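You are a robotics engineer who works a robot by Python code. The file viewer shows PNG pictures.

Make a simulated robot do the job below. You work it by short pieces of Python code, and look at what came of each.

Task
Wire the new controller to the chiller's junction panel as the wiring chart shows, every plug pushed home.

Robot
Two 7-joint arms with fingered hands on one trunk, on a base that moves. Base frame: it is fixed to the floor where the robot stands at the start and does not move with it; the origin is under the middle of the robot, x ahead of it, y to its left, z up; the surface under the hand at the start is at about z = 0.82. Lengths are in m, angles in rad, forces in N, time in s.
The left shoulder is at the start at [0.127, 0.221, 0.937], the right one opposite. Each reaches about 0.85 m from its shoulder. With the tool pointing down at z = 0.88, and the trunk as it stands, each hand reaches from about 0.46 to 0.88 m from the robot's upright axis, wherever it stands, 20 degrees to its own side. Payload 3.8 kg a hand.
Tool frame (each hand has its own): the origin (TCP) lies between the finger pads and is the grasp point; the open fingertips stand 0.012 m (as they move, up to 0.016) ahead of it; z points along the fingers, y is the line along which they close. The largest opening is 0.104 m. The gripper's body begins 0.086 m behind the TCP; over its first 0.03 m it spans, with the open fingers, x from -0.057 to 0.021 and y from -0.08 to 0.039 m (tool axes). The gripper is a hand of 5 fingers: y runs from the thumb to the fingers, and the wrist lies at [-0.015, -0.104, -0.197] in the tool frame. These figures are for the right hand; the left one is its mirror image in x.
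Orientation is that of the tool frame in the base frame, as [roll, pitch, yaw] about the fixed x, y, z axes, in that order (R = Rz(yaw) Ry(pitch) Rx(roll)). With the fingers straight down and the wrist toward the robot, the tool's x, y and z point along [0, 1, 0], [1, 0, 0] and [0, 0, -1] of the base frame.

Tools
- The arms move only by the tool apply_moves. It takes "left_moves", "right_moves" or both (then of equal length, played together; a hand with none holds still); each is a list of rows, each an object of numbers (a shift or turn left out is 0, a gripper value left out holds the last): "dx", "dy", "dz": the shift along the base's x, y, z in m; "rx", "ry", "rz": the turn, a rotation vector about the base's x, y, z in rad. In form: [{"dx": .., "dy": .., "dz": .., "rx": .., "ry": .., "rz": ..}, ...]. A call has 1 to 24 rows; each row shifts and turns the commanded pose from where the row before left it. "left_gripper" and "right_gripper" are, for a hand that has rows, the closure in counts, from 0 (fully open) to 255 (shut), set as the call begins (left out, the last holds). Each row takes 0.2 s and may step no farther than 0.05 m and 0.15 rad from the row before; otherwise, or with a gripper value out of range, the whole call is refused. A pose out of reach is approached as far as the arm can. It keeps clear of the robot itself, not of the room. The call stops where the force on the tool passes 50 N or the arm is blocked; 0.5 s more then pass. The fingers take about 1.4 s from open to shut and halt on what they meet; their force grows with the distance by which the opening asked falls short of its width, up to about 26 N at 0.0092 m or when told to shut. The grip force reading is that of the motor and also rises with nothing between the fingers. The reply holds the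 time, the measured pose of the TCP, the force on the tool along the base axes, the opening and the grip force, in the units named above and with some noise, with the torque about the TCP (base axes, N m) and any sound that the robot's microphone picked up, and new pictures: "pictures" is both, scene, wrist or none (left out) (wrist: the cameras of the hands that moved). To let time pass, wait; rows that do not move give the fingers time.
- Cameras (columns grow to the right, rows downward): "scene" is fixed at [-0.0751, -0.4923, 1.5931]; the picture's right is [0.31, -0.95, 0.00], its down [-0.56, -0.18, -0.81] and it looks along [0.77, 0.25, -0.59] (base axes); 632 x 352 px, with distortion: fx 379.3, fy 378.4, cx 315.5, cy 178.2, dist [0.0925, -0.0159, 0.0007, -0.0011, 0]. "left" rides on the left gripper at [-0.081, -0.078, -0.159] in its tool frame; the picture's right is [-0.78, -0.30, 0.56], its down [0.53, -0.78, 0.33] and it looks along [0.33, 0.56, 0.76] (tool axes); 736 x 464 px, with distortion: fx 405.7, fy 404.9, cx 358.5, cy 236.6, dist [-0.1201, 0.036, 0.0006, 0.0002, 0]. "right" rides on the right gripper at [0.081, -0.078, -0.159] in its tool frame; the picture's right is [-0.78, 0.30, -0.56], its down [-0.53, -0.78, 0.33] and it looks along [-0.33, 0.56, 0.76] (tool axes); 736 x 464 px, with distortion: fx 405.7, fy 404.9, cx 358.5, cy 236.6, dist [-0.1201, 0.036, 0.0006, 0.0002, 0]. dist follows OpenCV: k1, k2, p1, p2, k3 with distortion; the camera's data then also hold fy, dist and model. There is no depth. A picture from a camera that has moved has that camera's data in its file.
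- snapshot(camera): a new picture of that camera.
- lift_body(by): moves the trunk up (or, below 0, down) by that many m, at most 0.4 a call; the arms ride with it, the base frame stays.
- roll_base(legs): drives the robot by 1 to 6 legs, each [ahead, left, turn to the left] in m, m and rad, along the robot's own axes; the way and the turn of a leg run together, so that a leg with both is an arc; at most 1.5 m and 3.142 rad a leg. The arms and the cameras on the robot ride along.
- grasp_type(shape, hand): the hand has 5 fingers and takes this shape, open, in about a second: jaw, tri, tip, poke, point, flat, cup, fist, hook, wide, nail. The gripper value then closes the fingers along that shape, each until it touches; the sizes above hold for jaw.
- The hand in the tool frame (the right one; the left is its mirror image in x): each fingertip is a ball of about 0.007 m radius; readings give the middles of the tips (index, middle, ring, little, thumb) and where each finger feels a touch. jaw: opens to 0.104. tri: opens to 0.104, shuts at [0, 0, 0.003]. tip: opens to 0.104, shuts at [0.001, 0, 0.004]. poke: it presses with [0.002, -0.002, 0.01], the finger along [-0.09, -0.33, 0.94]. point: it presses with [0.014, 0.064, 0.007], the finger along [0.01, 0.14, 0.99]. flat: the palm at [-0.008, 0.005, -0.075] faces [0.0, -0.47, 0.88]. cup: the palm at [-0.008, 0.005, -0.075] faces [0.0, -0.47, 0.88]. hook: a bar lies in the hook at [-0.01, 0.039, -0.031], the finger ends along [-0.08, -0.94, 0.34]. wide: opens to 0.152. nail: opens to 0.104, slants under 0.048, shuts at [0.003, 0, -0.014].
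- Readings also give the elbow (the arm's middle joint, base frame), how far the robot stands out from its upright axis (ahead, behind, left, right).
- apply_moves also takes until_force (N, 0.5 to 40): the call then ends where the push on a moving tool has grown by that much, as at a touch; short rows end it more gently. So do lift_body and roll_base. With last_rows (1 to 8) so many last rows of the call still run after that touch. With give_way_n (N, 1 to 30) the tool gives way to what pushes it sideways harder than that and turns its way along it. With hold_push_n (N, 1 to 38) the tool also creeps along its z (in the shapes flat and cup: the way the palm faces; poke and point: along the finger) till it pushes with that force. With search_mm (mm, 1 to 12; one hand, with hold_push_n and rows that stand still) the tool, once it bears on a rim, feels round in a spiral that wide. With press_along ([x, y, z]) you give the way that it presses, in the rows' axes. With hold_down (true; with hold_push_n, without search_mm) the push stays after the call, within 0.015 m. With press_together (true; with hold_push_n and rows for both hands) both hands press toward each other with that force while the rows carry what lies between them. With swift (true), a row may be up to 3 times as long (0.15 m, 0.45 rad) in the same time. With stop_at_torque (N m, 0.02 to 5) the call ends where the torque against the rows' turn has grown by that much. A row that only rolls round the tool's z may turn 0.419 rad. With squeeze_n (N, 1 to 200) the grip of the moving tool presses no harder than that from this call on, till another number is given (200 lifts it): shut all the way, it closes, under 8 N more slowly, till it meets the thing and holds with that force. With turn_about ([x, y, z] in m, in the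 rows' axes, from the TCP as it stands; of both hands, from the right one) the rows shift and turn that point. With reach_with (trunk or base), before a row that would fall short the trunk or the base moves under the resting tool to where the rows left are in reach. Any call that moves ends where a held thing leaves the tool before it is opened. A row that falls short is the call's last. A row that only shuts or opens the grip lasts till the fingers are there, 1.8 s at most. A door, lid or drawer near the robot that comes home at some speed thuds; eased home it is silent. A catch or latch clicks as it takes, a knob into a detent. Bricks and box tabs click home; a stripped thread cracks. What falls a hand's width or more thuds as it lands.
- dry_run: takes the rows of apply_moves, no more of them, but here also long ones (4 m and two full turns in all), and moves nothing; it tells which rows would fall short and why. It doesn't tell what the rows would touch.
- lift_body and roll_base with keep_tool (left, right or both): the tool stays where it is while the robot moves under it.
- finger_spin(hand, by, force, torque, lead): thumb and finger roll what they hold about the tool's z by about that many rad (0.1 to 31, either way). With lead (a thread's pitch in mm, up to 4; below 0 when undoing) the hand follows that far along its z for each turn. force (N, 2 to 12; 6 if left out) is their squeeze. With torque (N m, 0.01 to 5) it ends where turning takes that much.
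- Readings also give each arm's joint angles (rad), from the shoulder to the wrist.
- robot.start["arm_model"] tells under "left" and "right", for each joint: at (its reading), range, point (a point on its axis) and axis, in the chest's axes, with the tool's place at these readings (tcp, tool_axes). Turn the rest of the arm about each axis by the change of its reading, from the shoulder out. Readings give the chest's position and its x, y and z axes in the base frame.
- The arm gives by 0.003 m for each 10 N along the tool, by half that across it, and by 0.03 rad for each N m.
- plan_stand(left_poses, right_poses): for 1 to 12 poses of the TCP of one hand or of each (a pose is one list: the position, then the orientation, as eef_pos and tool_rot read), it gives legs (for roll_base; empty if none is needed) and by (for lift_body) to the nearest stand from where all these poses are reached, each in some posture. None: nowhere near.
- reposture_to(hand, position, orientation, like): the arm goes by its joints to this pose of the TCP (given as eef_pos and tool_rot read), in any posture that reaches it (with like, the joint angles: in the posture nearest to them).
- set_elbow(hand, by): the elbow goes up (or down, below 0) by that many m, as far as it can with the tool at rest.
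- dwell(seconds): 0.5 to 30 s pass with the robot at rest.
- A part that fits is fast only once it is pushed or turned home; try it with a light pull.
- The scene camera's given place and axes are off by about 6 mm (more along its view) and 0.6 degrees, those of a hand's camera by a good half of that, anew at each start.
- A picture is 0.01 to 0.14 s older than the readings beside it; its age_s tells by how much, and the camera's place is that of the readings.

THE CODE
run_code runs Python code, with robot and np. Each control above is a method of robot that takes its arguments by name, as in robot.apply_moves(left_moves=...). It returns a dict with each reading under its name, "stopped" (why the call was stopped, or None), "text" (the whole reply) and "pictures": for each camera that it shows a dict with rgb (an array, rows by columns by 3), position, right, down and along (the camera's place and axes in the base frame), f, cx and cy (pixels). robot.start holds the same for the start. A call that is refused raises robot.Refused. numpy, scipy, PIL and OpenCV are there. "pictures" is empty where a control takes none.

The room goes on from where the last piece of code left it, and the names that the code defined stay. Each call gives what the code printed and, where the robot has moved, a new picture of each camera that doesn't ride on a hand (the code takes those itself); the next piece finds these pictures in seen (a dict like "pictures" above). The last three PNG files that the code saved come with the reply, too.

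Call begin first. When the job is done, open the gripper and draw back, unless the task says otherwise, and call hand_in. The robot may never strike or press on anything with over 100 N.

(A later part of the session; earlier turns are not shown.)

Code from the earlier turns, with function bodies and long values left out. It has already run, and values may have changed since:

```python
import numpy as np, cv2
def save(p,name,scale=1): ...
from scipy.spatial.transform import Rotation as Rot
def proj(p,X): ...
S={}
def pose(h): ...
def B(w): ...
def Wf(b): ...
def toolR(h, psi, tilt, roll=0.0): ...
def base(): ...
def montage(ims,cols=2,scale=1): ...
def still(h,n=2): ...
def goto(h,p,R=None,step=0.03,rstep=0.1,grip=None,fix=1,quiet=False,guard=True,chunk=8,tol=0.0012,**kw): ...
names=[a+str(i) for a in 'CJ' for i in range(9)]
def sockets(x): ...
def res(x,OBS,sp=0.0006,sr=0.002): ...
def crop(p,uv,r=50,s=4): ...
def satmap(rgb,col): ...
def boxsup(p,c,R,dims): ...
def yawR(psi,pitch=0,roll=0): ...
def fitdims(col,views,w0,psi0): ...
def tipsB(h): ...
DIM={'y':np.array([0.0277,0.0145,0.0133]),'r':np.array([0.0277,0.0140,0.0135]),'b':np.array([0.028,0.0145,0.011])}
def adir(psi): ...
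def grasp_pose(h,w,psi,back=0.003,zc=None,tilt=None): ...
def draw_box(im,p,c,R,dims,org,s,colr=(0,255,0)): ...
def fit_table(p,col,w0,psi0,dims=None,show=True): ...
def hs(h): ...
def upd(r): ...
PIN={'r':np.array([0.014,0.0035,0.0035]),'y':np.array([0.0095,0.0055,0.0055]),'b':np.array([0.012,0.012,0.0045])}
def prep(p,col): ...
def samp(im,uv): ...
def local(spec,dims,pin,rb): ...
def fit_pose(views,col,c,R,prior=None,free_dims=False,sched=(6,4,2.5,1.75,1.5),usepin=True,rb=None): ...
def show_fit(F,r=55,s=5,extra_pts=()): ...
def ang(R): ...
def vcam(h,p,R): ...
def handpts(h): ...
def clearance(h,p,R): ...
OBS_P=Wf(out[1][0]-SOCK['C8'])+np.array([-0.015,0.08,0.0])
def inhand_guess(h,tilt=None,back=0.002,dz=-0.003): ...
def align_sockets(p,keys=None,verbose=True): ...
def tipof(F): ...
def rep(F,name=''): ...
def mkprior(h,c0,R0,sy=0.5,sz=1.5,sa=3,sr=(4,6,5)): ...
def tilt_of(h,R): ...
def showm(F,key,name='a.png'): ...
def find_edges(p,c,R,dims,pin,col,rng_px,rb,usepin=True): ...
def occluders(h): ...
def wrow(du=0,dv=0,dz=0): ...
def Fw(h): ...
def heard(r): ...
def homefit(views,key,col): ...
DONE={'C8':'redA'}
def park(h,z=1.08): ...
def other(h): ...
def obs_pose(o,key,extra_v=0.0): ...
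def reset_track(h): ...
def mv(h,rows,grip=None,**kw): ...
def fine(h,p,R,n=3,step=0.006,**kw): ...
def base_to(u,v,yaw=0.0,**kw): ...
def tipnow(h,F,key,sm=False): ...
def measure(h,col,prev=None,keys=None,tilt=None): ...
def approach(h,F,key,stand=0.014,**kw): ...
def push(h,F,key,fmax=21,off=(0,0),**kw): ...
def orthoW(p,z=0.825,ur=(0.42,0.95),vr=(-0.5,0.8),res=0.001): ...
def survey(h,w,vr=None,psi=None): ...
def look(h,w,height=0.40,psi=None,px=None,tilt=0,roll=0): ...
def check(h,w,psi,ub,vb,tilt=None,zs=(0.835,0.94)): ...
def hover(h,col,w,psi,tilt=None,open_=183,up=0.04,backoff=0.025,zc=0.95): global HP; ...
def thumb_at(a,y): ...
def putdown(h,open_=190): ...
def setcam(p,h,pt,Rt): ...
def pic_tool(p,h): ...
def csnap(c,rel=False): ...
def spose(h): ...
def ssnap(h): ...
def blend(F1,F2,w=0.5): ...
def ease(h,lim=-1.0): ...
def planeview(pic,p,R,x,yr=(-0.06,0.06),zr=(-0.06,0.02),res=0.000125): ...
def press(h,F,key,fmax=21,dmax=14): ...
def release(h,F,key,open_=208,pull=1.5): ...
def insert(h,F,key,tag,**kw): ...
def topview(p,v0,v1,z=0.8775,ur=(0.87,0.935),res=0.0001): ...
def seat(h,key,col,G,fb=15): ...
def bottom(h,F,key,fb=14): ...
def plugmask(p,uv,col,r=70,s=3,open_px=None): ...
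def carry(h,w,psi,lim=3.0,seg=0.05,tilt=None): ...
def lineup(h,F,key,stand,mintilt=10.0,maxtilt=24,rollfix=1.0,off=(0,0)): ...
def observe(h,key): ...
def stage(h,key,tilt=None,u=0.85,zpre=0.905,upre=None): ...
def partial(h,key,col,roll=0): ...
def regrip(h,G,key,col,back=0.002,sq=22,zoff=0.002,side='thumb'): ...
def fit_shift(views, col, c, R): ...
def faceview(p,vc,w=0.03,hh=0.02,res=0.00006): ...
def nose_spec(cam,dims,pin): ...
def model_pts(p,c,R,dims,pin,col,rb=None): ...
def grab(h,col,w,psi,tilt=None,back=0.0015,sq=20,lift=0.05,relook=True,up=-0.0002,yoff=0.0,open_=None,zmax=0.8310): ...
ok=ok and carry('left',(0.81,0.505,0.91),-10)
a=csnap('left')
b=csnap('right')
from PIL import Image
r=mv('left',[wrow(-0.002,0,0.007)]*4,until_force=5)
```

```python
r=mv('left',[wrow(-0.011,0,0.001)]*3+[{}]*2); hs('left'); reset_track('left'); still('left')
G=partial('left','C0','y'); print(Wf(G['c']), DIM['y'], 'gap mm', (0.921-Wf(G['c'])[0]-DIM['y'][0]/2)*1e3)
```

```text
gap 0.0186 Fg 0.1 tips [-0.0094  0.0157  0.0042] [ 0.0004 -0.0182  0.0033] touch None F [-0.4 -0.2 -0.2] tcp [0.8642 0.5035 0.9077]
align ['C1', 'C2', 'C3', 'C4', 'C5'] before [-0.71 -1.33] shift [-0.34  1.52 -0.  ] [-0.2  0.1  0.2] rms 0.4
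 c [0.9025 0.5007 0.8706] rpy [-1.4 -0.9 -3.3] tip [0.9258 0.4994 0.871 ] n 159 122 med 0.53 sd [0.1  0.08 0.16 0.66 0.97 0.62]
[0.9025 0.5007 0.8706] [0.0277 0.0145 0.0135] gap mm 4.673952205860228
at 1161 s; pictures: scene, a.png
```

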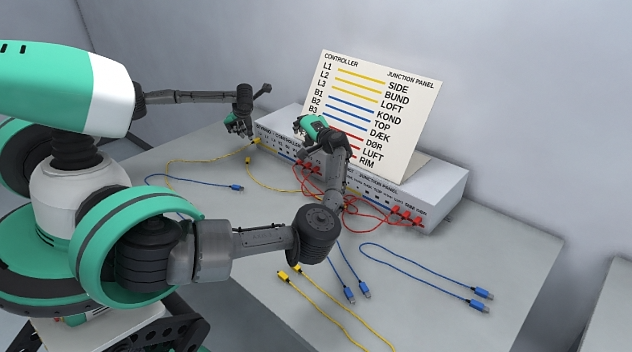

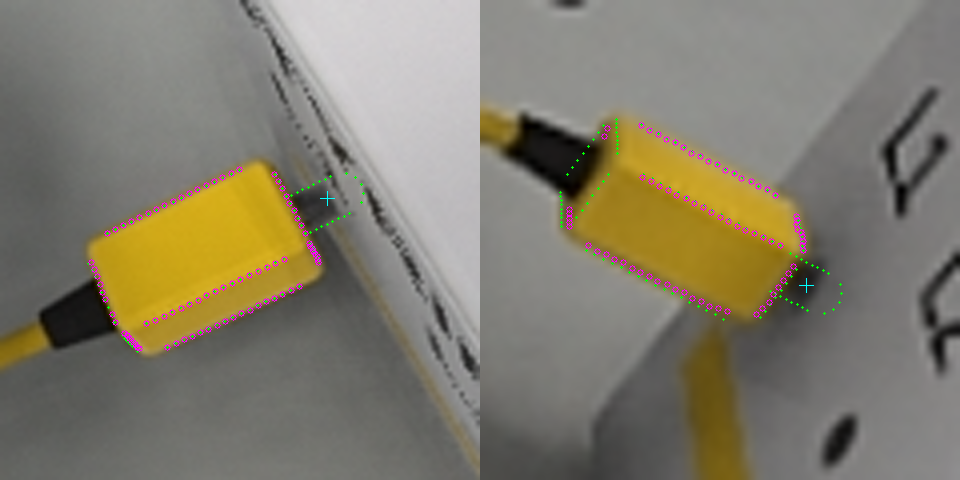

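```python
F=regrip('left',G,'C0','y',side='mid')
if F is not None:
    st=press('left',F,'C0',dmax=16); print(st)
    if st=='home':
        Gh=release('left',F,'C0'); DONE['C0']='yelA'
```

```text
gap 0.0186 Fg 0.1 tips [-0.0094  0.0157  0.0042] [ 0.0004 -0.0182  0.0033] touch None F [0.3 0.5 0.2] tcp [0.9014 0.5012 0.8753]
gap 0.0096 Fg 21.4 tips [-0.0085  0.013   0.0038] [ 0.0002 -0.0108  0.0032] touch [[-0.0087, 0.0074, 0.0024], [0.0091, 0.0086, 0.0031], None, None, [0.0, -0.0064, 0.0033]] F [-1.8  0.5 -0.3] tcp [0.9004 0.5    0.8757]
  cmd 2 [6.5 0.3 0.8] [-6.3  1.4 -0.1]   thumb x 0.0007
  cmd 4 [6.4 1.2 0.2] [-10.1   2.1   0.6]   thumb x 0.0018
  cmd 6 [ 7.3  1.9 -0.1] [-11.6   1.3   0.3]   thumb x 0.0012
  cmd 8 [9.8 0.1 1.4] [-9.8  0.4  0.1] snap  thumb x -0.0005
  cmd 9 [11.1 -0.5  0.8] [-9.6 -0.1  0.3]   thumb x -0.0003
home
  bottom [12.4 -0.2  0.6] [-14.8  -0.2   0.8] 3
  pull [ 1.2 -0.6  0. ] [9.4 0.3 1.1] 
gap 0.0169 Fg 0.1 tips [-0.01    0.0173  0.0039] [-0.0009 -0.0173  0.003 ] touch None F [ 0.1 -0.3 -0. ] tcp [0.9057 0.5008 0.8768]
 
C0 c [0.907  0.4997 0.8709] rpy [ 0.  -0.8 -0.1] tip [0.9304 0.4997 0.8712] n 164 127 med 0.59 sd [0.1  0.08 0.15 0.71 0.92 0.66]
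  offset from home mm [-0.16 -0.26  0.06]
at 1188 s; pictures: scene, b.png
```

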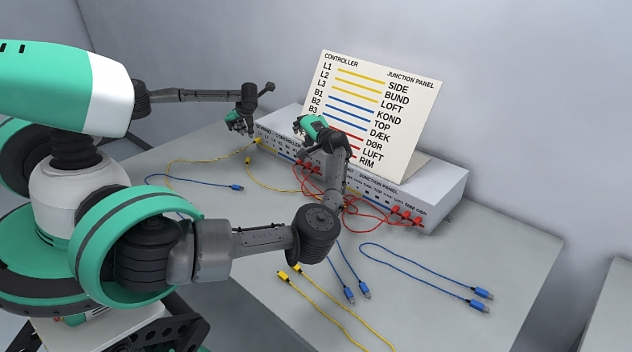

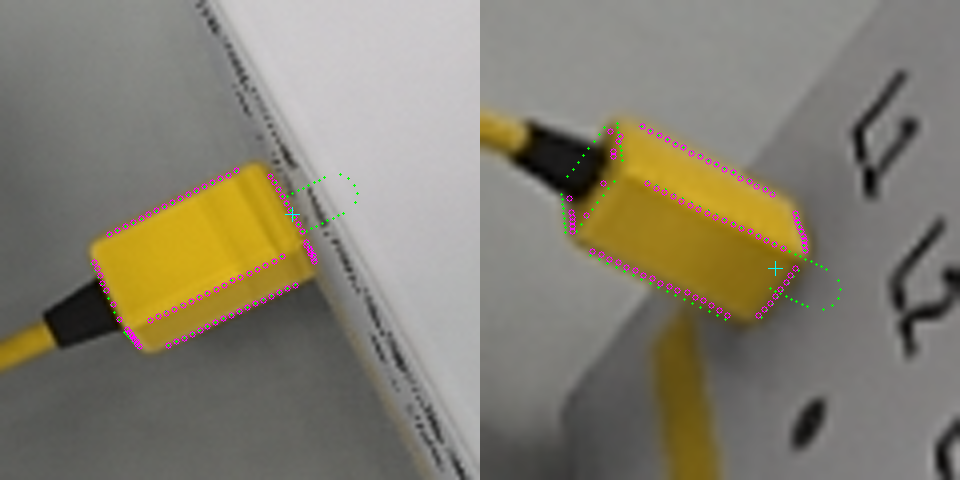

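```python
def release(h,F,key,open_=208,pull=-1.2):
    bottom(h,F,key); out=[]
    for i in range(10):
        f=Fw(h)[0]; out.append(round(float(f),1))
        if f>pull: break
        r=mv(h,[wrow(-0.0015 if f<-5 else -0.001)]*(2 if f<-11 else 1)+[{}]*4)
    print('  ease',out,Fw(h).round(1),tipnow(h,F,key).round(1),heard(r))
    f=Fw(h); r=mv(h,[wrow(0.0,*(np.clip(f[1:]*0.25,-1,1)*1e-3))]+[{}]*2)
    r=mv(h,[{}],open_); still(h); hs(h)
    r=mv(h,[wrow(-0.0015,0,0.007)]*4,until_force=5); print(r['stopped'] or '',heard(r))
    if r['stopped']: return None
    r=mv(h,[wrow(-0.012,0,0.005)]*3+[{}]*2)
    a=csnap(h); b=align_sockets(csnap(other(h)),[k for k in names if k not in DONE and k!=key],False)
    G=homefit([a,b],key,F['col']); showm(G,key,'b.png'); return G
print(DONE)
park('left'); park('right')
print(DIM, PIN if 'PIN' in globals() else '')
```

```text
{'C8': 'redA', 'J7': 'redA', 'C7': 'redB', 'J6': 'redB', 'J0': 'yelB', 'J8': 'redC', 'C6': 'redC', 'C0': 'yelA'}
right at [ 0.6435 -0.154   1.0837] err mm [ 1.7  1.9 -3.7] rot [-0.008  0.003 -0.003] F [0.2, 0.1, 0.9] q [ 2.39  1.66 -1.71  2.14  1.52 -1.46  0.46] elb [ 0.27 -0.28  1.12] []
{'y': array([0.0277, 0.0145, 0.0135]), 'r': array([0.0277, 0.0145, 0.0135]), 'b': array([0.0276, 0.0145, 0.0127])} {'r': array([0.014 , 0.0035, 0.0035]), 'y': array([0.0095, 0.0055, 0.0055]), 'b': array([0.0135, 0.0117, 0.008 ])}
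at 1198 s; pictures: scene
```

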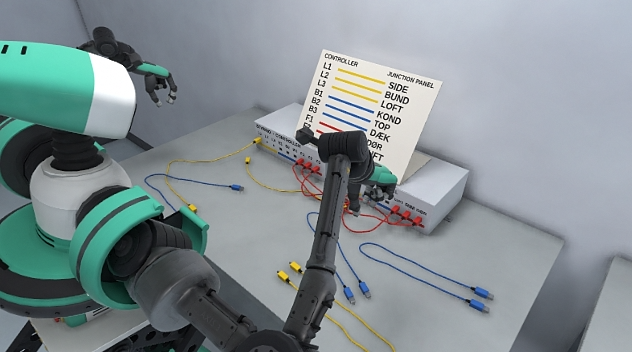

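```python
base_to(0.15,0.10)
pL=look('left',(0.68,0.35),0.42,roll=12); pR=look('right',(0.70,-0.15),0.42,roll=-12)
save(orthoW(pL,vr=(-0.05,0.8),res=0.001),'a.png'); save(orthoW(pR,vr=(-0.5,0.3),res=0.001),'b.png')
```

```text
base [ 0.148  0.098 -0.023] None []
left at [0.4842 0.4539 1.1034] err mm [-20.   -8.8   2.3] rot [-0.017 -0.03   0.   ] F [0.1, 0.1, 0.0] q [ 2.3   2.05 -1.34  2.51  1.63 -1.49  0.49] elb [0.12 0.59 1.08] []
right at [ 0.4869 -0.2456  1.1049] err mm [-5.9  4.3  0.8] rot [-0.007 -0.019  0.   ] F [0.3, -0.2, 0.9] q [ 2.47  1.96 -1.52  2.51  1.58 -1.51  0.53] elb [ 0.13 -0.4   1.07] []
at 1203 s; pictures: scene, a.png, b.png
```

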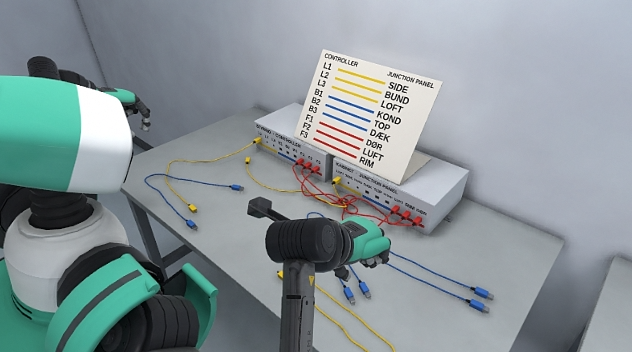

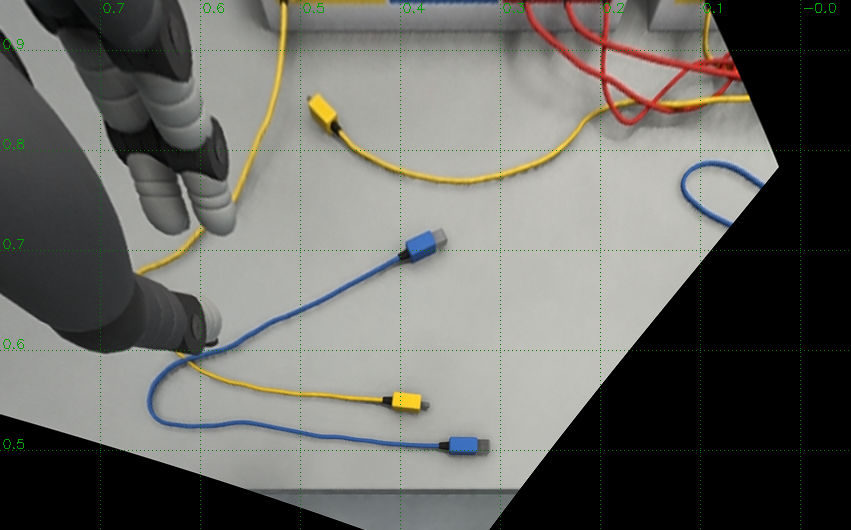

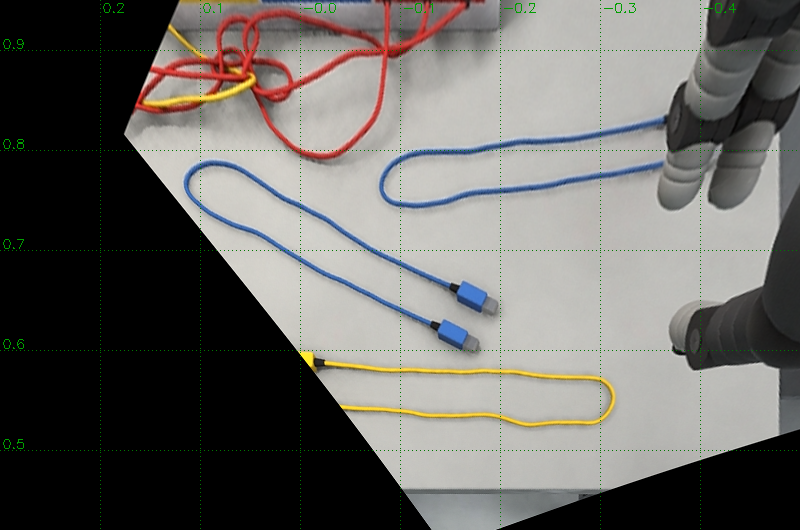

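```python
park('left'); park('right')
base_to(0.20,-0.36)
print(base())
h='left'
p=look('left',(0.80,-0.36),0.30,psi=-80,px=(480,300))
save(orthoW(p,ur=(0.6,0.95),vr=(-0.5,0.0),res=0.0006),'b.png'); save(p['rgb'],'a.png')
```

```text
left at [0.5694 0.4747 1.0778] err mm [-1.2  3.7  2.2] rot [ 0.003 -0.006  0.   ] F [0.0, 0.3, -0.7] q [ 2.12  1.73 -1.43  2.18  1.53 -1.46  0.48] elb [0.2  0.62 1.13] []
base [ 0.201 -0.361 -0.022] None []
(np.float64(0.20077614455406573), np.float64(-0.36085279516446167), -0.02240000000000003)
left at [ 0.7679 -0.3417  0.9644] err mm [0.  2.8 1.6] rot [-0.007  0.001  0.003] F [0.0, 1.2, -0.2] q [ 1.89  0.47 -1.64  1.71  1.06 -1.48  1.47] elb [ 0.53 -0.04  1.17] []
at 1211 s; pictures: scene, b.png, a.png
```

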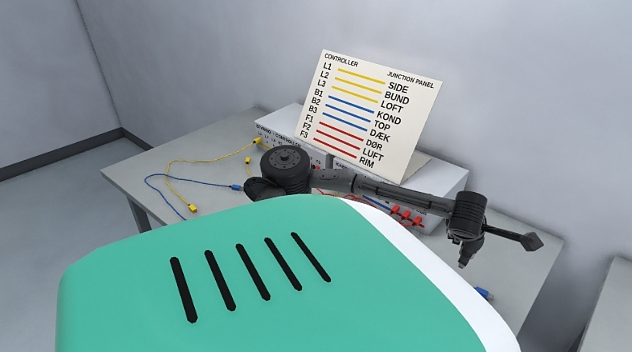

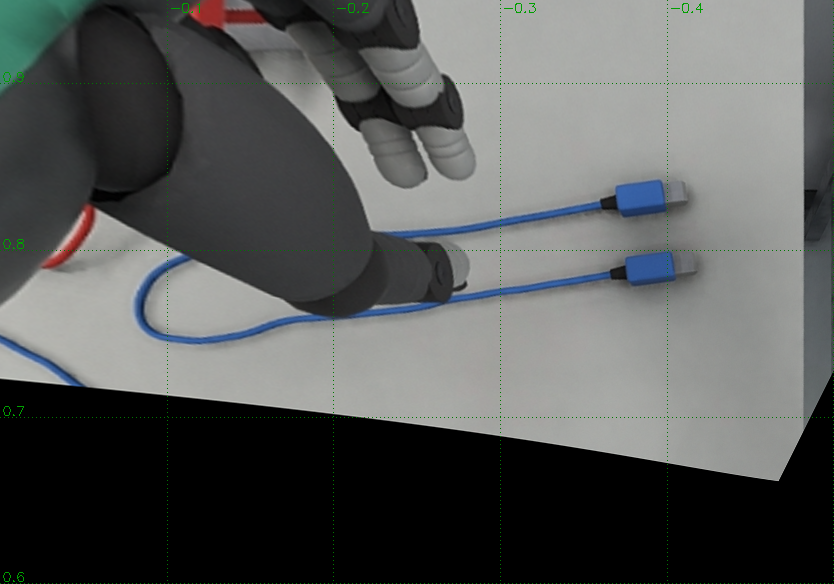

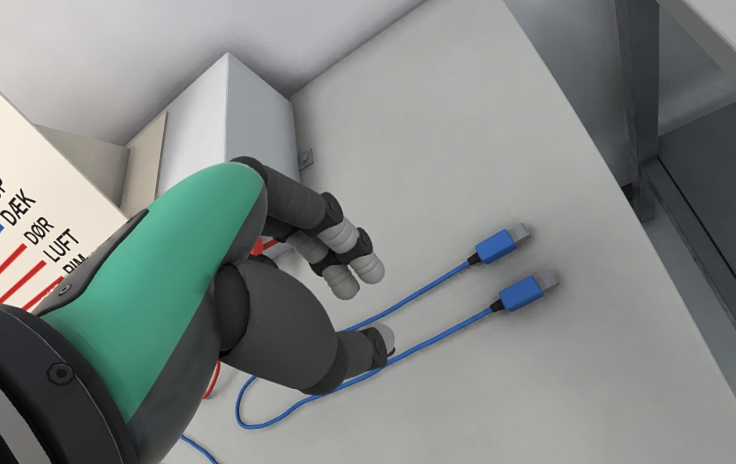

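```python
w,psi,im=fit_table(p,'b',(0.831,-0.384),-83)
ROLL=0
w,psi=hover('left','b',w,psi,backoff=0.03,open_=190); print(np.round(S['left_joint angles'],2))
```

```text
plug b [ 0.8299 -0.3849  0.8273] psi -83.0 rms 0.44
left at [ 0.826  -0.3535  0.8732] err mm [-0.   1.1 -0.6] rot [ 0.001  0.    -0.007] F [-0.1, 0.2, -0.5] q [ 1.68  0.47 -1.67  1.52  0.92 -1.1   1.46] elb [ 0.54 -0.04  1.11] []
plug b [ 0.8298 -0.3858  0.8273] psi -82.5 rms 0.38
[ 1.68  0.47 -1.67  1.52  0.92 -1.1   1.46]
at 1214 s; pictures: scene, a.png
```

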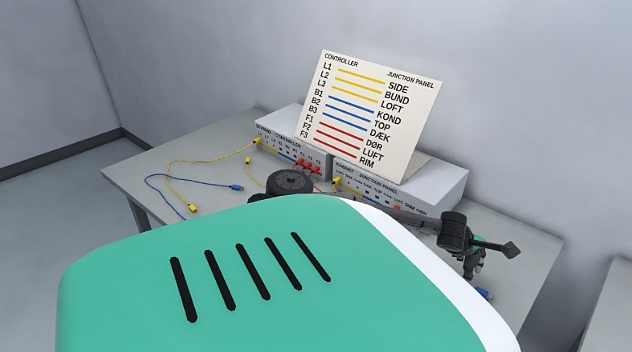

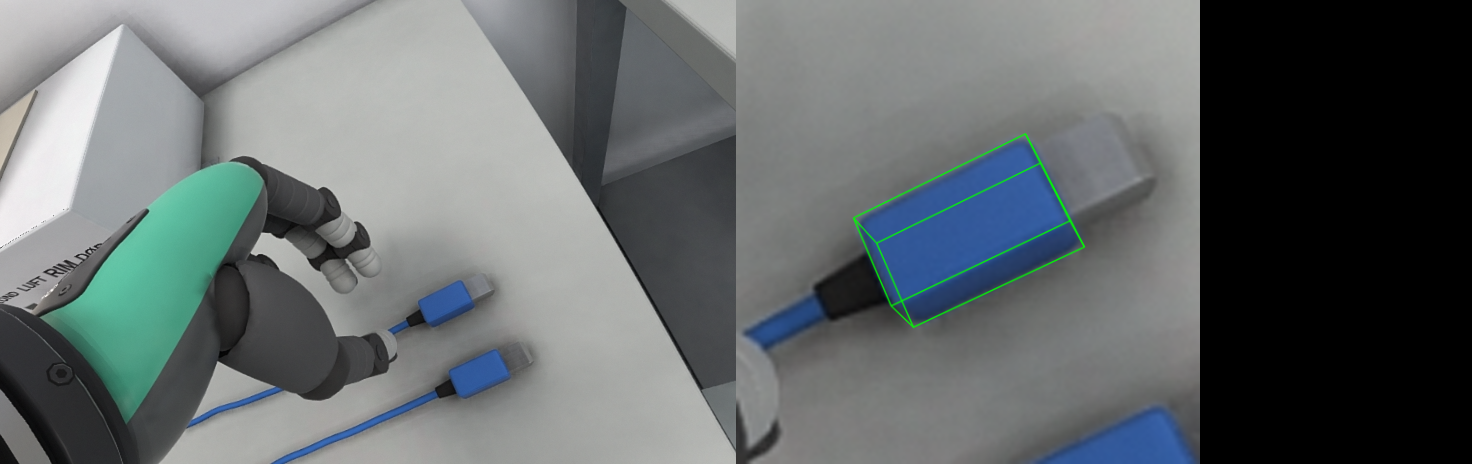

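```python
ok=grab('left','b',w,psi,open_=194,back=0.0025,lift=0.06,sq=22); print(ok)
```

```text
relook [-0.2  0.7 -0. ] psi -82.6 54 41
touchdown True tips z [0.8324 0.8288 0.8307] [None, [0.0129, 0.018, 0.0119], None, None, None]
 
gap 0.0101 Fg 21.9 tips [-0.0077  0.0127  0.0044] [ 0.     -0.0114  0.0024] touch [[-0.0075, 0.0076, 0.0038], [0.0087, 0.0086, 0.0035], None, None, [-0.0006, -0.0066, 0.0027]] F [-0.1  0.1 -0.1] tcp [ 0.8289 -0.3804  0.8936]
True
at 1222 s; pictures: scene, a.png
```

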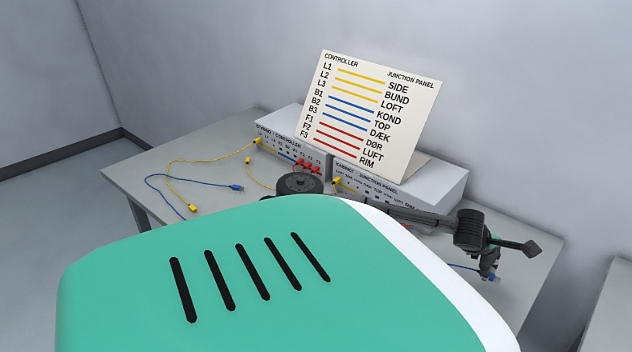

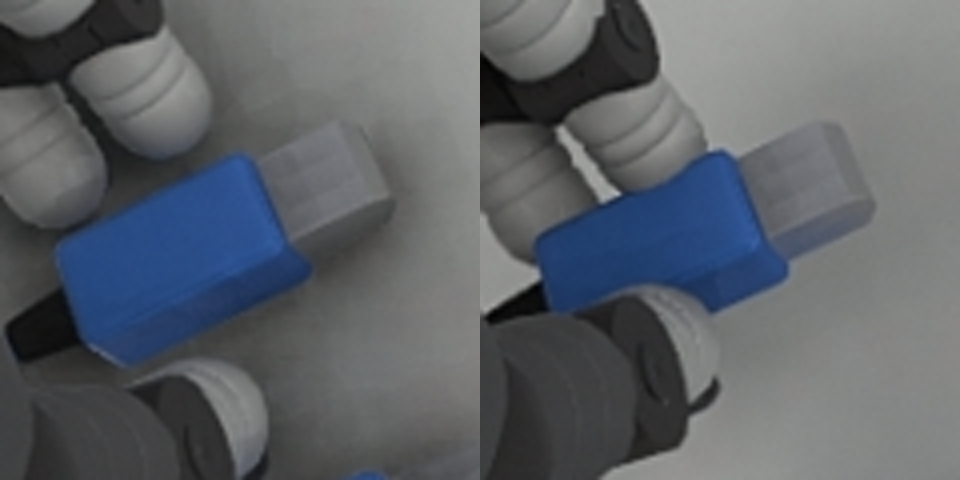

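```python
ok=carry('left',(0.80,-0.33,0.94),-65)
if ok: ok=carry('left',(0.79,-0.16,0.94),-20)
if ok: ok=carry('left',(0.80,-0.06,0.93),0)
if ok:
    base_to(0.225,-0.335,keep_tool='left')
    p=csnap('left'); save(p['rgb'],'a.png')
    q=look('right',(0.75,-0.2),0.36,roll=-12); save(q['rgb'],'b.png')
```

```text
carried to [ 0.8006 -0.331   0.9406] pull [0.5, 0.2] gap 0.0101 err 1.3
carried to [ 0.7903 -0.1614  0.9405] pull [0.7, 0.2, 0.5, 0.2] gap 0.0089 err 1.6
carried to [ 0.7979 -0.0589  0.9276] pull [0.3, 0.8, 0.2] gap 0.0088 err 3.4
base [ 0.222 -0.336 -0.028] None []
right at [ 0.5837 -0.3219  1.0517] err mm [-5.7 32.1 -6. ] rot [-0.006 -0.012 -0.004] F [0.2, -1.2, 0.8] q [ 2.31  0.42 -1.62  2.36  1.29 -1.61  1.92] elb [ 0.5  -0.66  1.28] []
at 1242 s; pictures: scene, a.png, b.png
```

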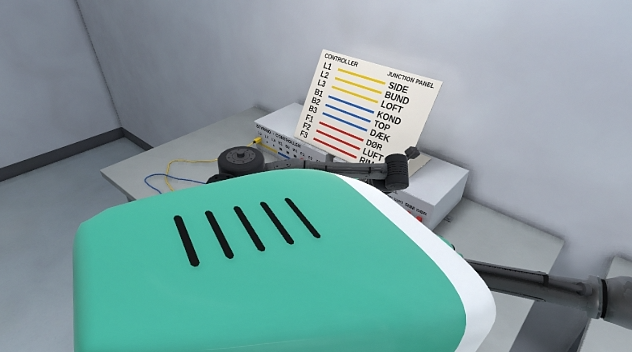

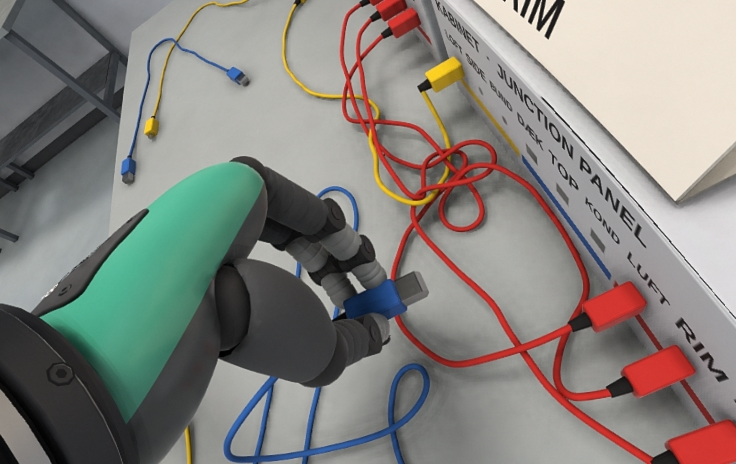

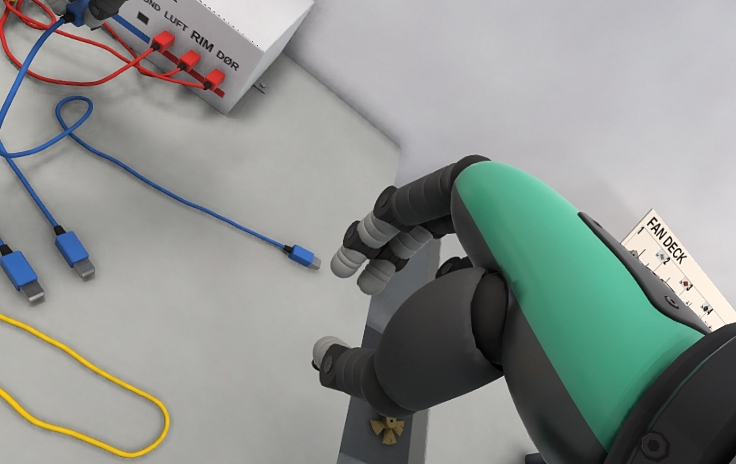

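```python
print(OBS_P)
stage('left','J5')
F=measure('left','b'); showm(F,'J5')
save(montage([F['views'][0]['rgb'],F['views'][1]['rgb']]),'b.png')
```

```text
[-0.0388  0.2484  0.1209]
gap 0.0089 Fg 22.2 tips [-0.0081  0.0118  0.0033] [-0.0002 -0.012   0.0039] touch [[-0.0086, 0.0071, 0.0036], [0.0081, 0.0075, 0.0024], None, None, [0.0007, -0.0078, 0.0033]] F [-0.8  0.5 -0.6] tcp [ 0.8497 -0.0592  0.8778]
  q [ 1.64  0.65 -1.62  1.35  0.93 -1.77  2.35] elbow [0.5369 0.0297 1.1075]
align ['J1', 'J2', 'J3', 'J4', 'J5'] before [0.16 0.1 ] shift [0.15 0.13 0.12] [-0.4 -0.  -0.1] rms 0.45
 c [ 0.8534 -0.06    0.8728] rpy [-0.3  2.  -0.7] tip [ 0.8807 -0.0603  0.8719] n 93 76 med 0.37 sd [0.1  0.15 0.31 1.38 1.2  0.71]
  in tool [-2.  -0.6  6.4] tilt 11.0 nres 6
at 1252 s; pictures: scene, a.png, b.png
```

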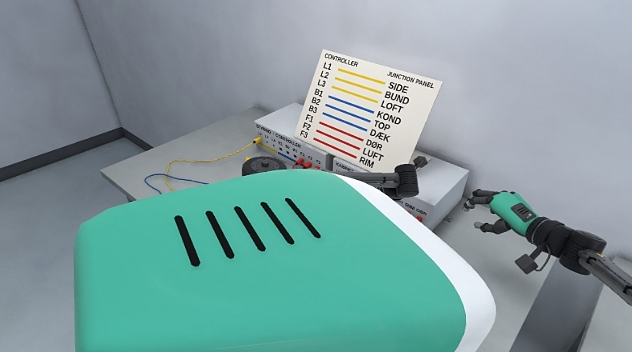

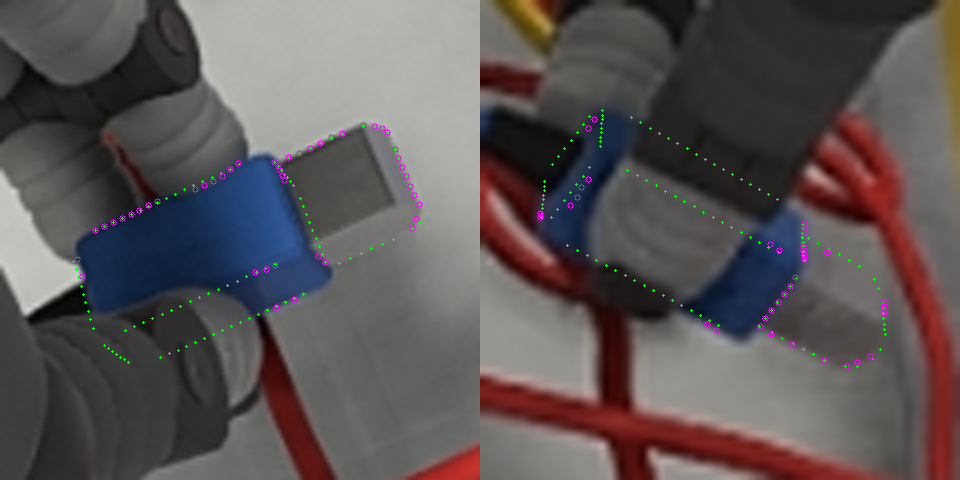

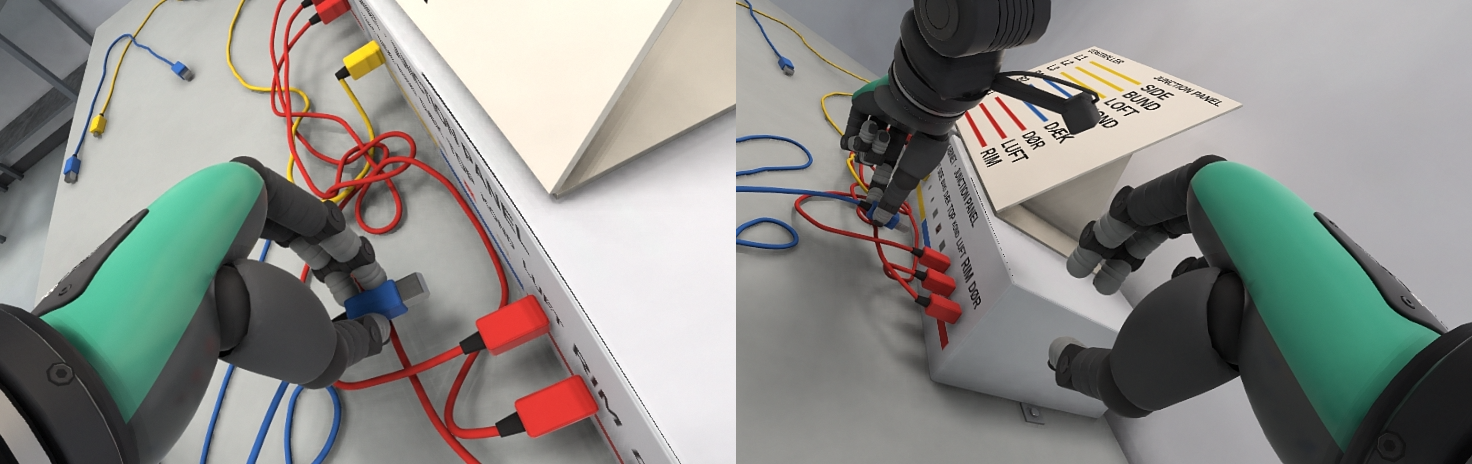

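```python
F,st=insert('left',F,'J5','bluC')
```

```text
align ['J3', 'J4', 'J5'] before [ 0.18 -0.12] shift [0.05 0.01 0.11] [ 0.1 -0.2 -0. ] rms 0.19
 c [ 0.877  -0.0595  0.8715] rpy [0.2 0.3 5.4] tip [ 0.9041 -0.0569  0.8713] n 88 71 med 0.53 sd [0.1  0.16 0.29 1.39 0.9  0.62]
  in tool [-2.5 -1.1  5.4] tilt 12.9 nres 11
  tip-socket mm [-17.1   2.6   0.7]
  tip change in tool [-0.4  2.  -0.9]
  cmd 1 [ 0.8 -1.3 -1.8] [-0.1 -0.5 -0.2]  
  cmd 3 [ 2.5 -0.  -0.5] [-0.9 -0.   0.7]  
  cmd 5 [3.5 0.2 0. ] [-3.1  0.9  0.2]  
  cmd 7 [3.9 0.5 0.7] [-3.4  1.1 -0. ]  
  cmd 9 [ 6.9 -0.1 -1. ] [-3.6  1.4  0.2]  
  cmd 11 [ 7.7 -0.1  0.2] [-5.9  1.6  0. ]  
  cmd 13 [10.   1.3 -2.4] [-8.2  2.   0.4]  
  cmd 15 [10.5  1.3 -1.8] [-11.3   2.1   0.8]  
  cmd 17 [11.7  1.  -1.1] [-11.6   0.8   0.7]  
  cmd 19 [16.   1.5 -0.2] [-10.1  -0.3   0.7] snap 
  cmd 20 [16.4  1.2 -0.2] [-10.9  -0.    1.7]  
home
  bottom [17.8 -0.4 -0.2] [-16.8  -0.6   1.5] 3
  ease [-16.8, -10.5, -8.2, -5.5, -3.2, -1.7, -0.3] [-0.3 -1.3  0.6] [14.3 -1.5  0.4] 
gap 0.0179 Fg 0.0 tips [-0.0093  0.0163  0.0043] [ 0.     -0.018   0.0039] touch None F [-0.2 -0.1  0. ] tcp [ 0.9036 -0.0582  0.8745]
 
J5 c [ 0.9075 -0.0604  0.8708] rpy [ 0.9 -0.3  0.8] tip [ 0.9348 -0.06    0.871 ] n 144 129 med 0.41 sd [0.1  0.09 0.15 0.81 1.   0.68]
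  offset from home mm [ 0.06 -0.8   0.19]
at 1285 s; pictures: scene, a.png, b.png
```

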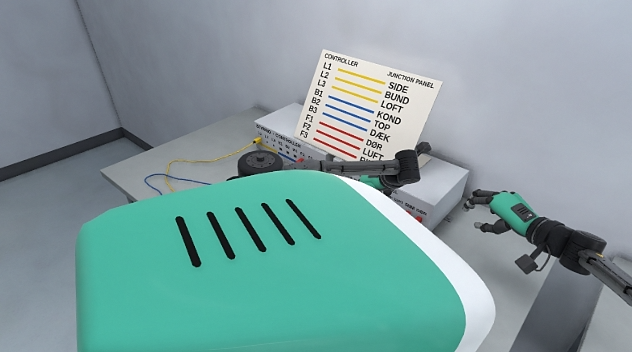

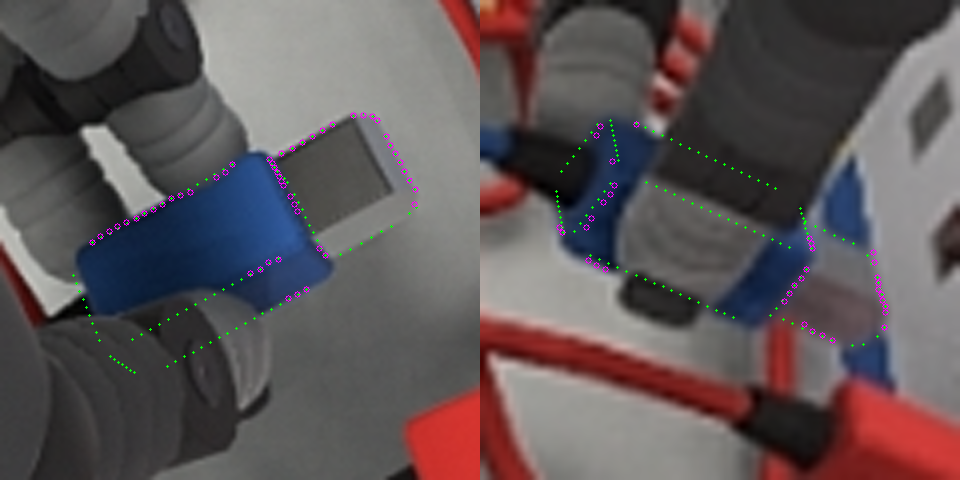

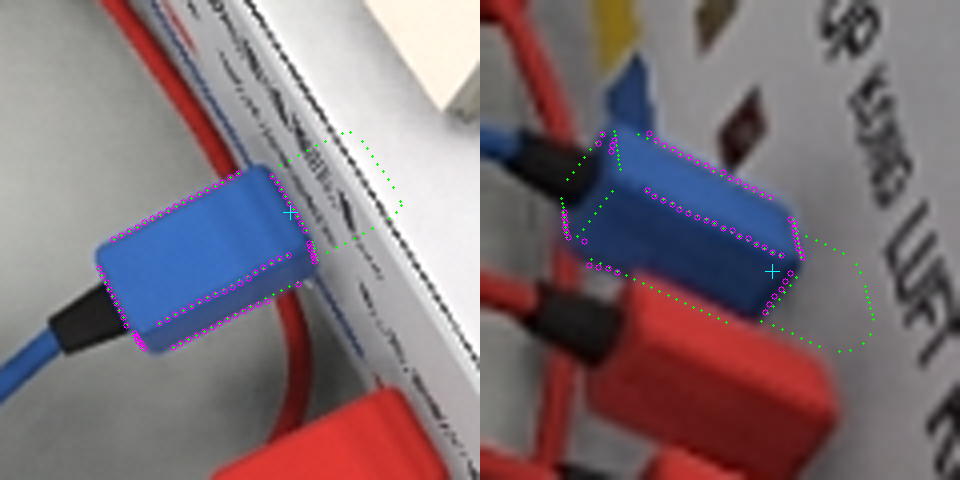

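```python
def clear_obs(o):
    s=1 if o=='left' else -1
    p,R=pose(o); goto(o,p+B([-0.07,s*0.04,0.05]),quiet=True,fix=0,step=0.04); park(o)
clear_obs('right')
goto('left',B([0.80,-0.06,0.97]),quiet=True,fix=0)
base_to(0.12,-0.36)
p=look('left',(0.68,-0.10),0.36,psi=-90,roll=12)
save(orthoW(p,ur=(0.45,0.95),vr=(-0.5,0.25),res=0.0008),'b.png'); save(p['rgb'],'a.png')
```

```text
right at [ 0.7311 -0.5124  1.0579] err mm [ -88.7 -204.1   22.1] rot [-0.07   0.447 -0.68 ] F [-0.1, 0.5, 0.4] q [ 2.8   1.23 -2.58  2.11 -1.09  0.38  3.01] elb [ 0.34 -0.83  1.22] []
base [ 0.122 -0.359 -0.025] None []
left at [ 0.5394 -0.0201  1.0332] err mm [-28.8  13.1  12.5] rot [ 0.054 -0.023 -0.247] F [-0.3, 0.9, 0.6] q [ 1.92  1.86 -1.47  2.51  1.12 -1.24  1.  ] elb [0.13 0.15 1.13] []
at 1296 s; pictures: scene, b.png, a.png
```

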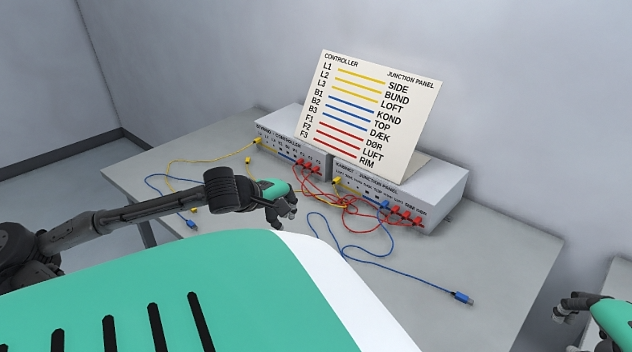

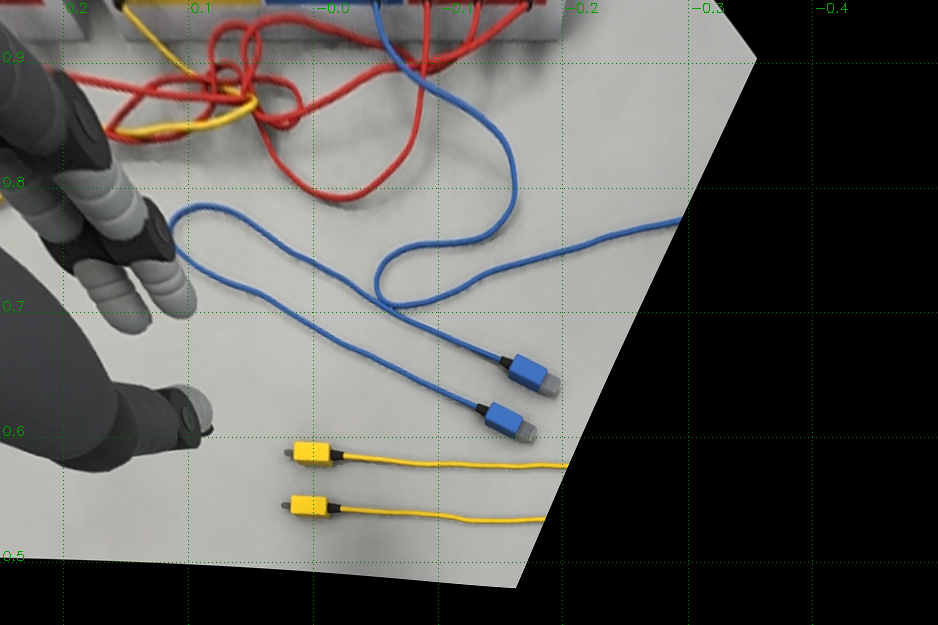

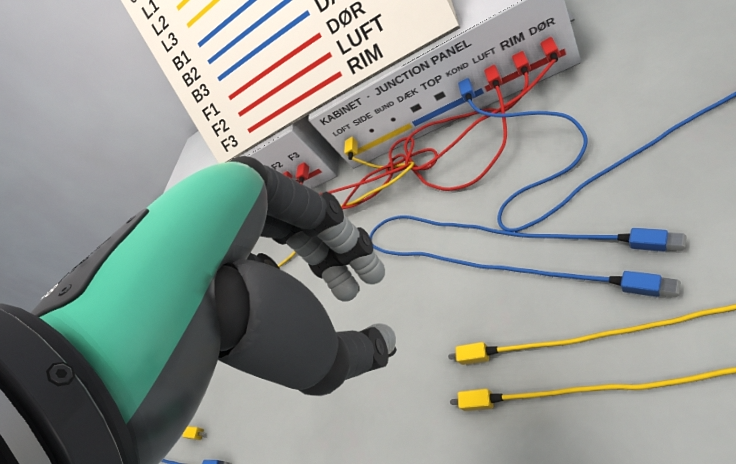

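```python
QP={'right':[2.39,1.66,-1.71,2.14,1.52,-1.46,0.46],'left':[2.12,1.73,-1.43,2.18,1.53,-1.46,0.48]}
def repark(h,z=1.10):
    u,v,a=base(); s=1 if h=='left' else -1
    R=toolR(h,-s*90,0); p=B([u+0.44,v+s*0.36,z])
    try:
        r=upd(robot.reposture_to(hand=h,position=[float(x) for x in p],orientation=[float(x) for x in Rot.from_matrix(R).as_euler('xyz')],like=QP[h]))
        reset_track(h); print(h,'reparked',Wf(pose(h)[0]),np.round(S[h+'_joint angles'],2),r['stopped'],heard(r))
    except robot.Refused as e: print('refused',e)
repark('right')
w,psi,im=fit_table(p,'b',(0.652,-0.171),-115)
w,psi=hover('left','b',w,psi,backoff=0.03,open_=190); print(np.round(S['left_joint angles'],2))
```

```text
right reparked [ 0.5612 -0.7205  1.0994] [ 2.72  1.55 -2.05  2.09  1.52 -1.44  0.53] None 
plug b [ 0.6504 -0.1711  0.8273] psi -117.8 rms 0.52
left at [ 0.6659 -0.1426  0.8725] err mm [-0.2  0.3  0.1] rot [-0.001  0.003 -0.004] F [-0.4, -0.2, -0.7] q [ 1.59  1.2  -1.61  1.81  1.57 -0.76  0.18] elb [0.31 0.12 1.11] []
plug b [ 0.651  -0.172   0.8273] psi -117.5 rms 0.41
[ 1.59  1.21 -1.61  1.81  1.57 -0.76  0.18]
at 1303 s; pictures: scene, a.png
```

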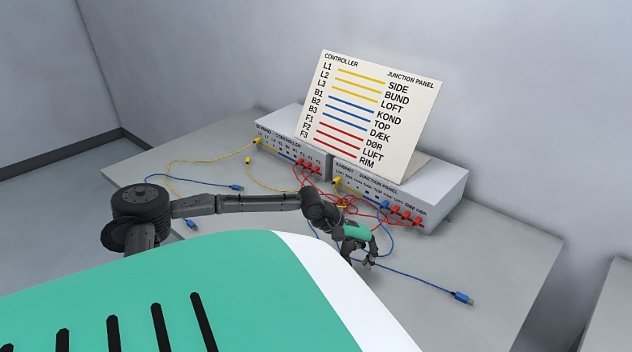

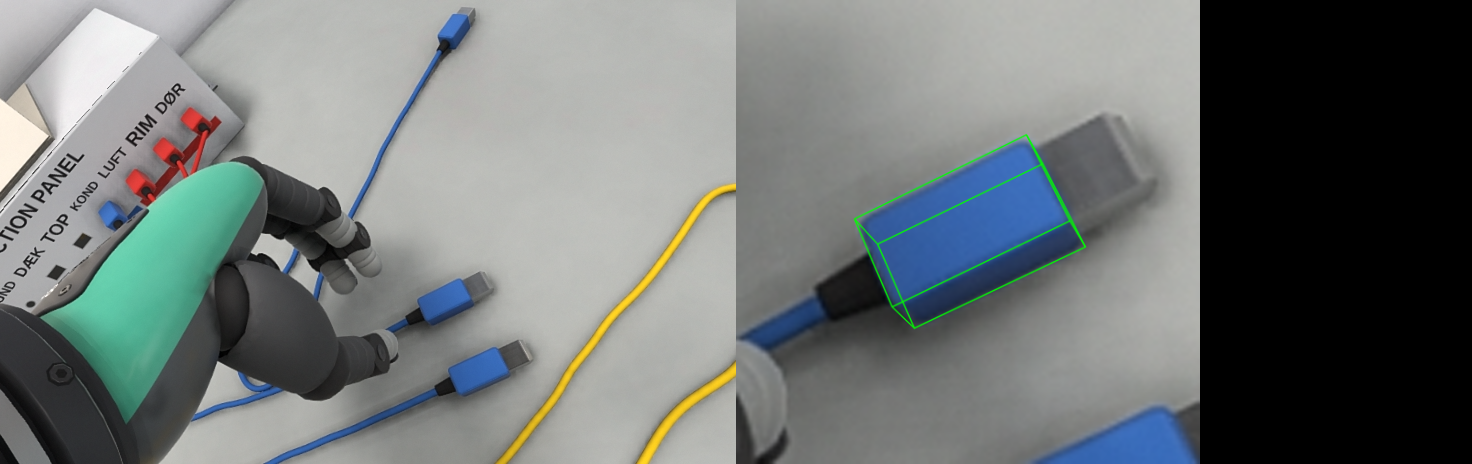

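```python
i0=crop(p,proj(p,B([0.705,-0.06,0.825]))[0],40,6)
ok=grab('left','b',w,psi,open_=194,back=0.0025,lift=0.05,sq=22); print(ok)
save(montage([i0,cv2.resize(csnap('left')['rgb'],(761,480))]),'b.png')
```

```text
relook [0.4 0.6 0. ] psi -118.0 60 44
touchdown True tips z [0.8332 0.8292 0.8321] [None, [0.0127, 0.0164, 0.012], None, None, None]
 
gap 0.0097 Fg 22.4 tips [-0.0084  0.0117  0.0043] [ 0.0006 -0.0122  0.0029] touch [[-0.0081, 0.0071, 0.0037], [0.0082, 0.0072, 0.0027], None, None, [0.0002, -0.0068, 0.0014]] F [-0.2  0.4 -0. ] tcp [ 0.6522 -0.1697  0.8832]
True
at 1311 s; pictures: scene, a.png, b.png
```

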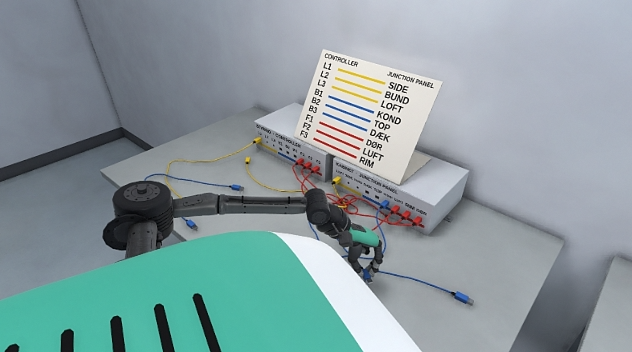

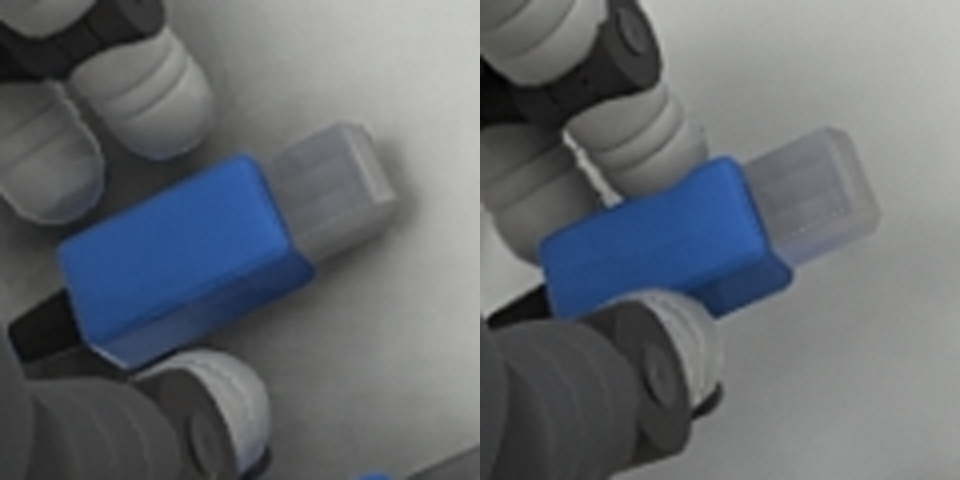

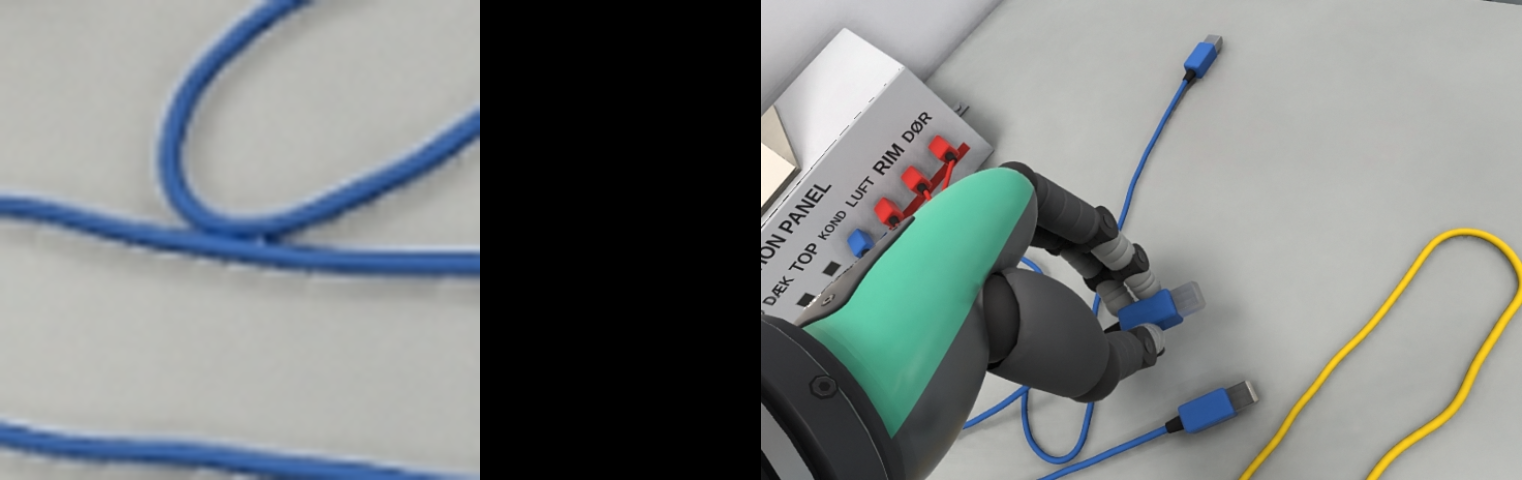

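```python
ok=carry('left',(0.69,-0.13,0.94),-85)
if ok:
    base_to(0.18,-0.33,keep_tool='left')
    ok=carry('left',(0.76,-0.07,0.94),-35)
if ok:
    base_to(0.225,-0.30,keep_tool='left')
    ok=carry('left',(0.80,-0.024,0.93),0)
if ok:
    p=csnap('left'); save(p['rgb'],'a.png')
```

```text
carried to [ 0.6911 -0.1284  0.9396] pull [0.2, 0.3] gap 0.0097 err 2.0
base [ 0.183 -0.33  -0.018] None []
carried to [ 0.7596 -0.0683  0.9397] pull [0.6, 0.4, 0.3] gap 0.0093 err 1.8
base [ 0.221 -0.3   -0.018] None []
carried to [ 0.7996 -0.0249  0.9305] pull [0.2, 0.3] gap 0.0099 err 1.1
at 1326 s; pictures: scene, a.png
```

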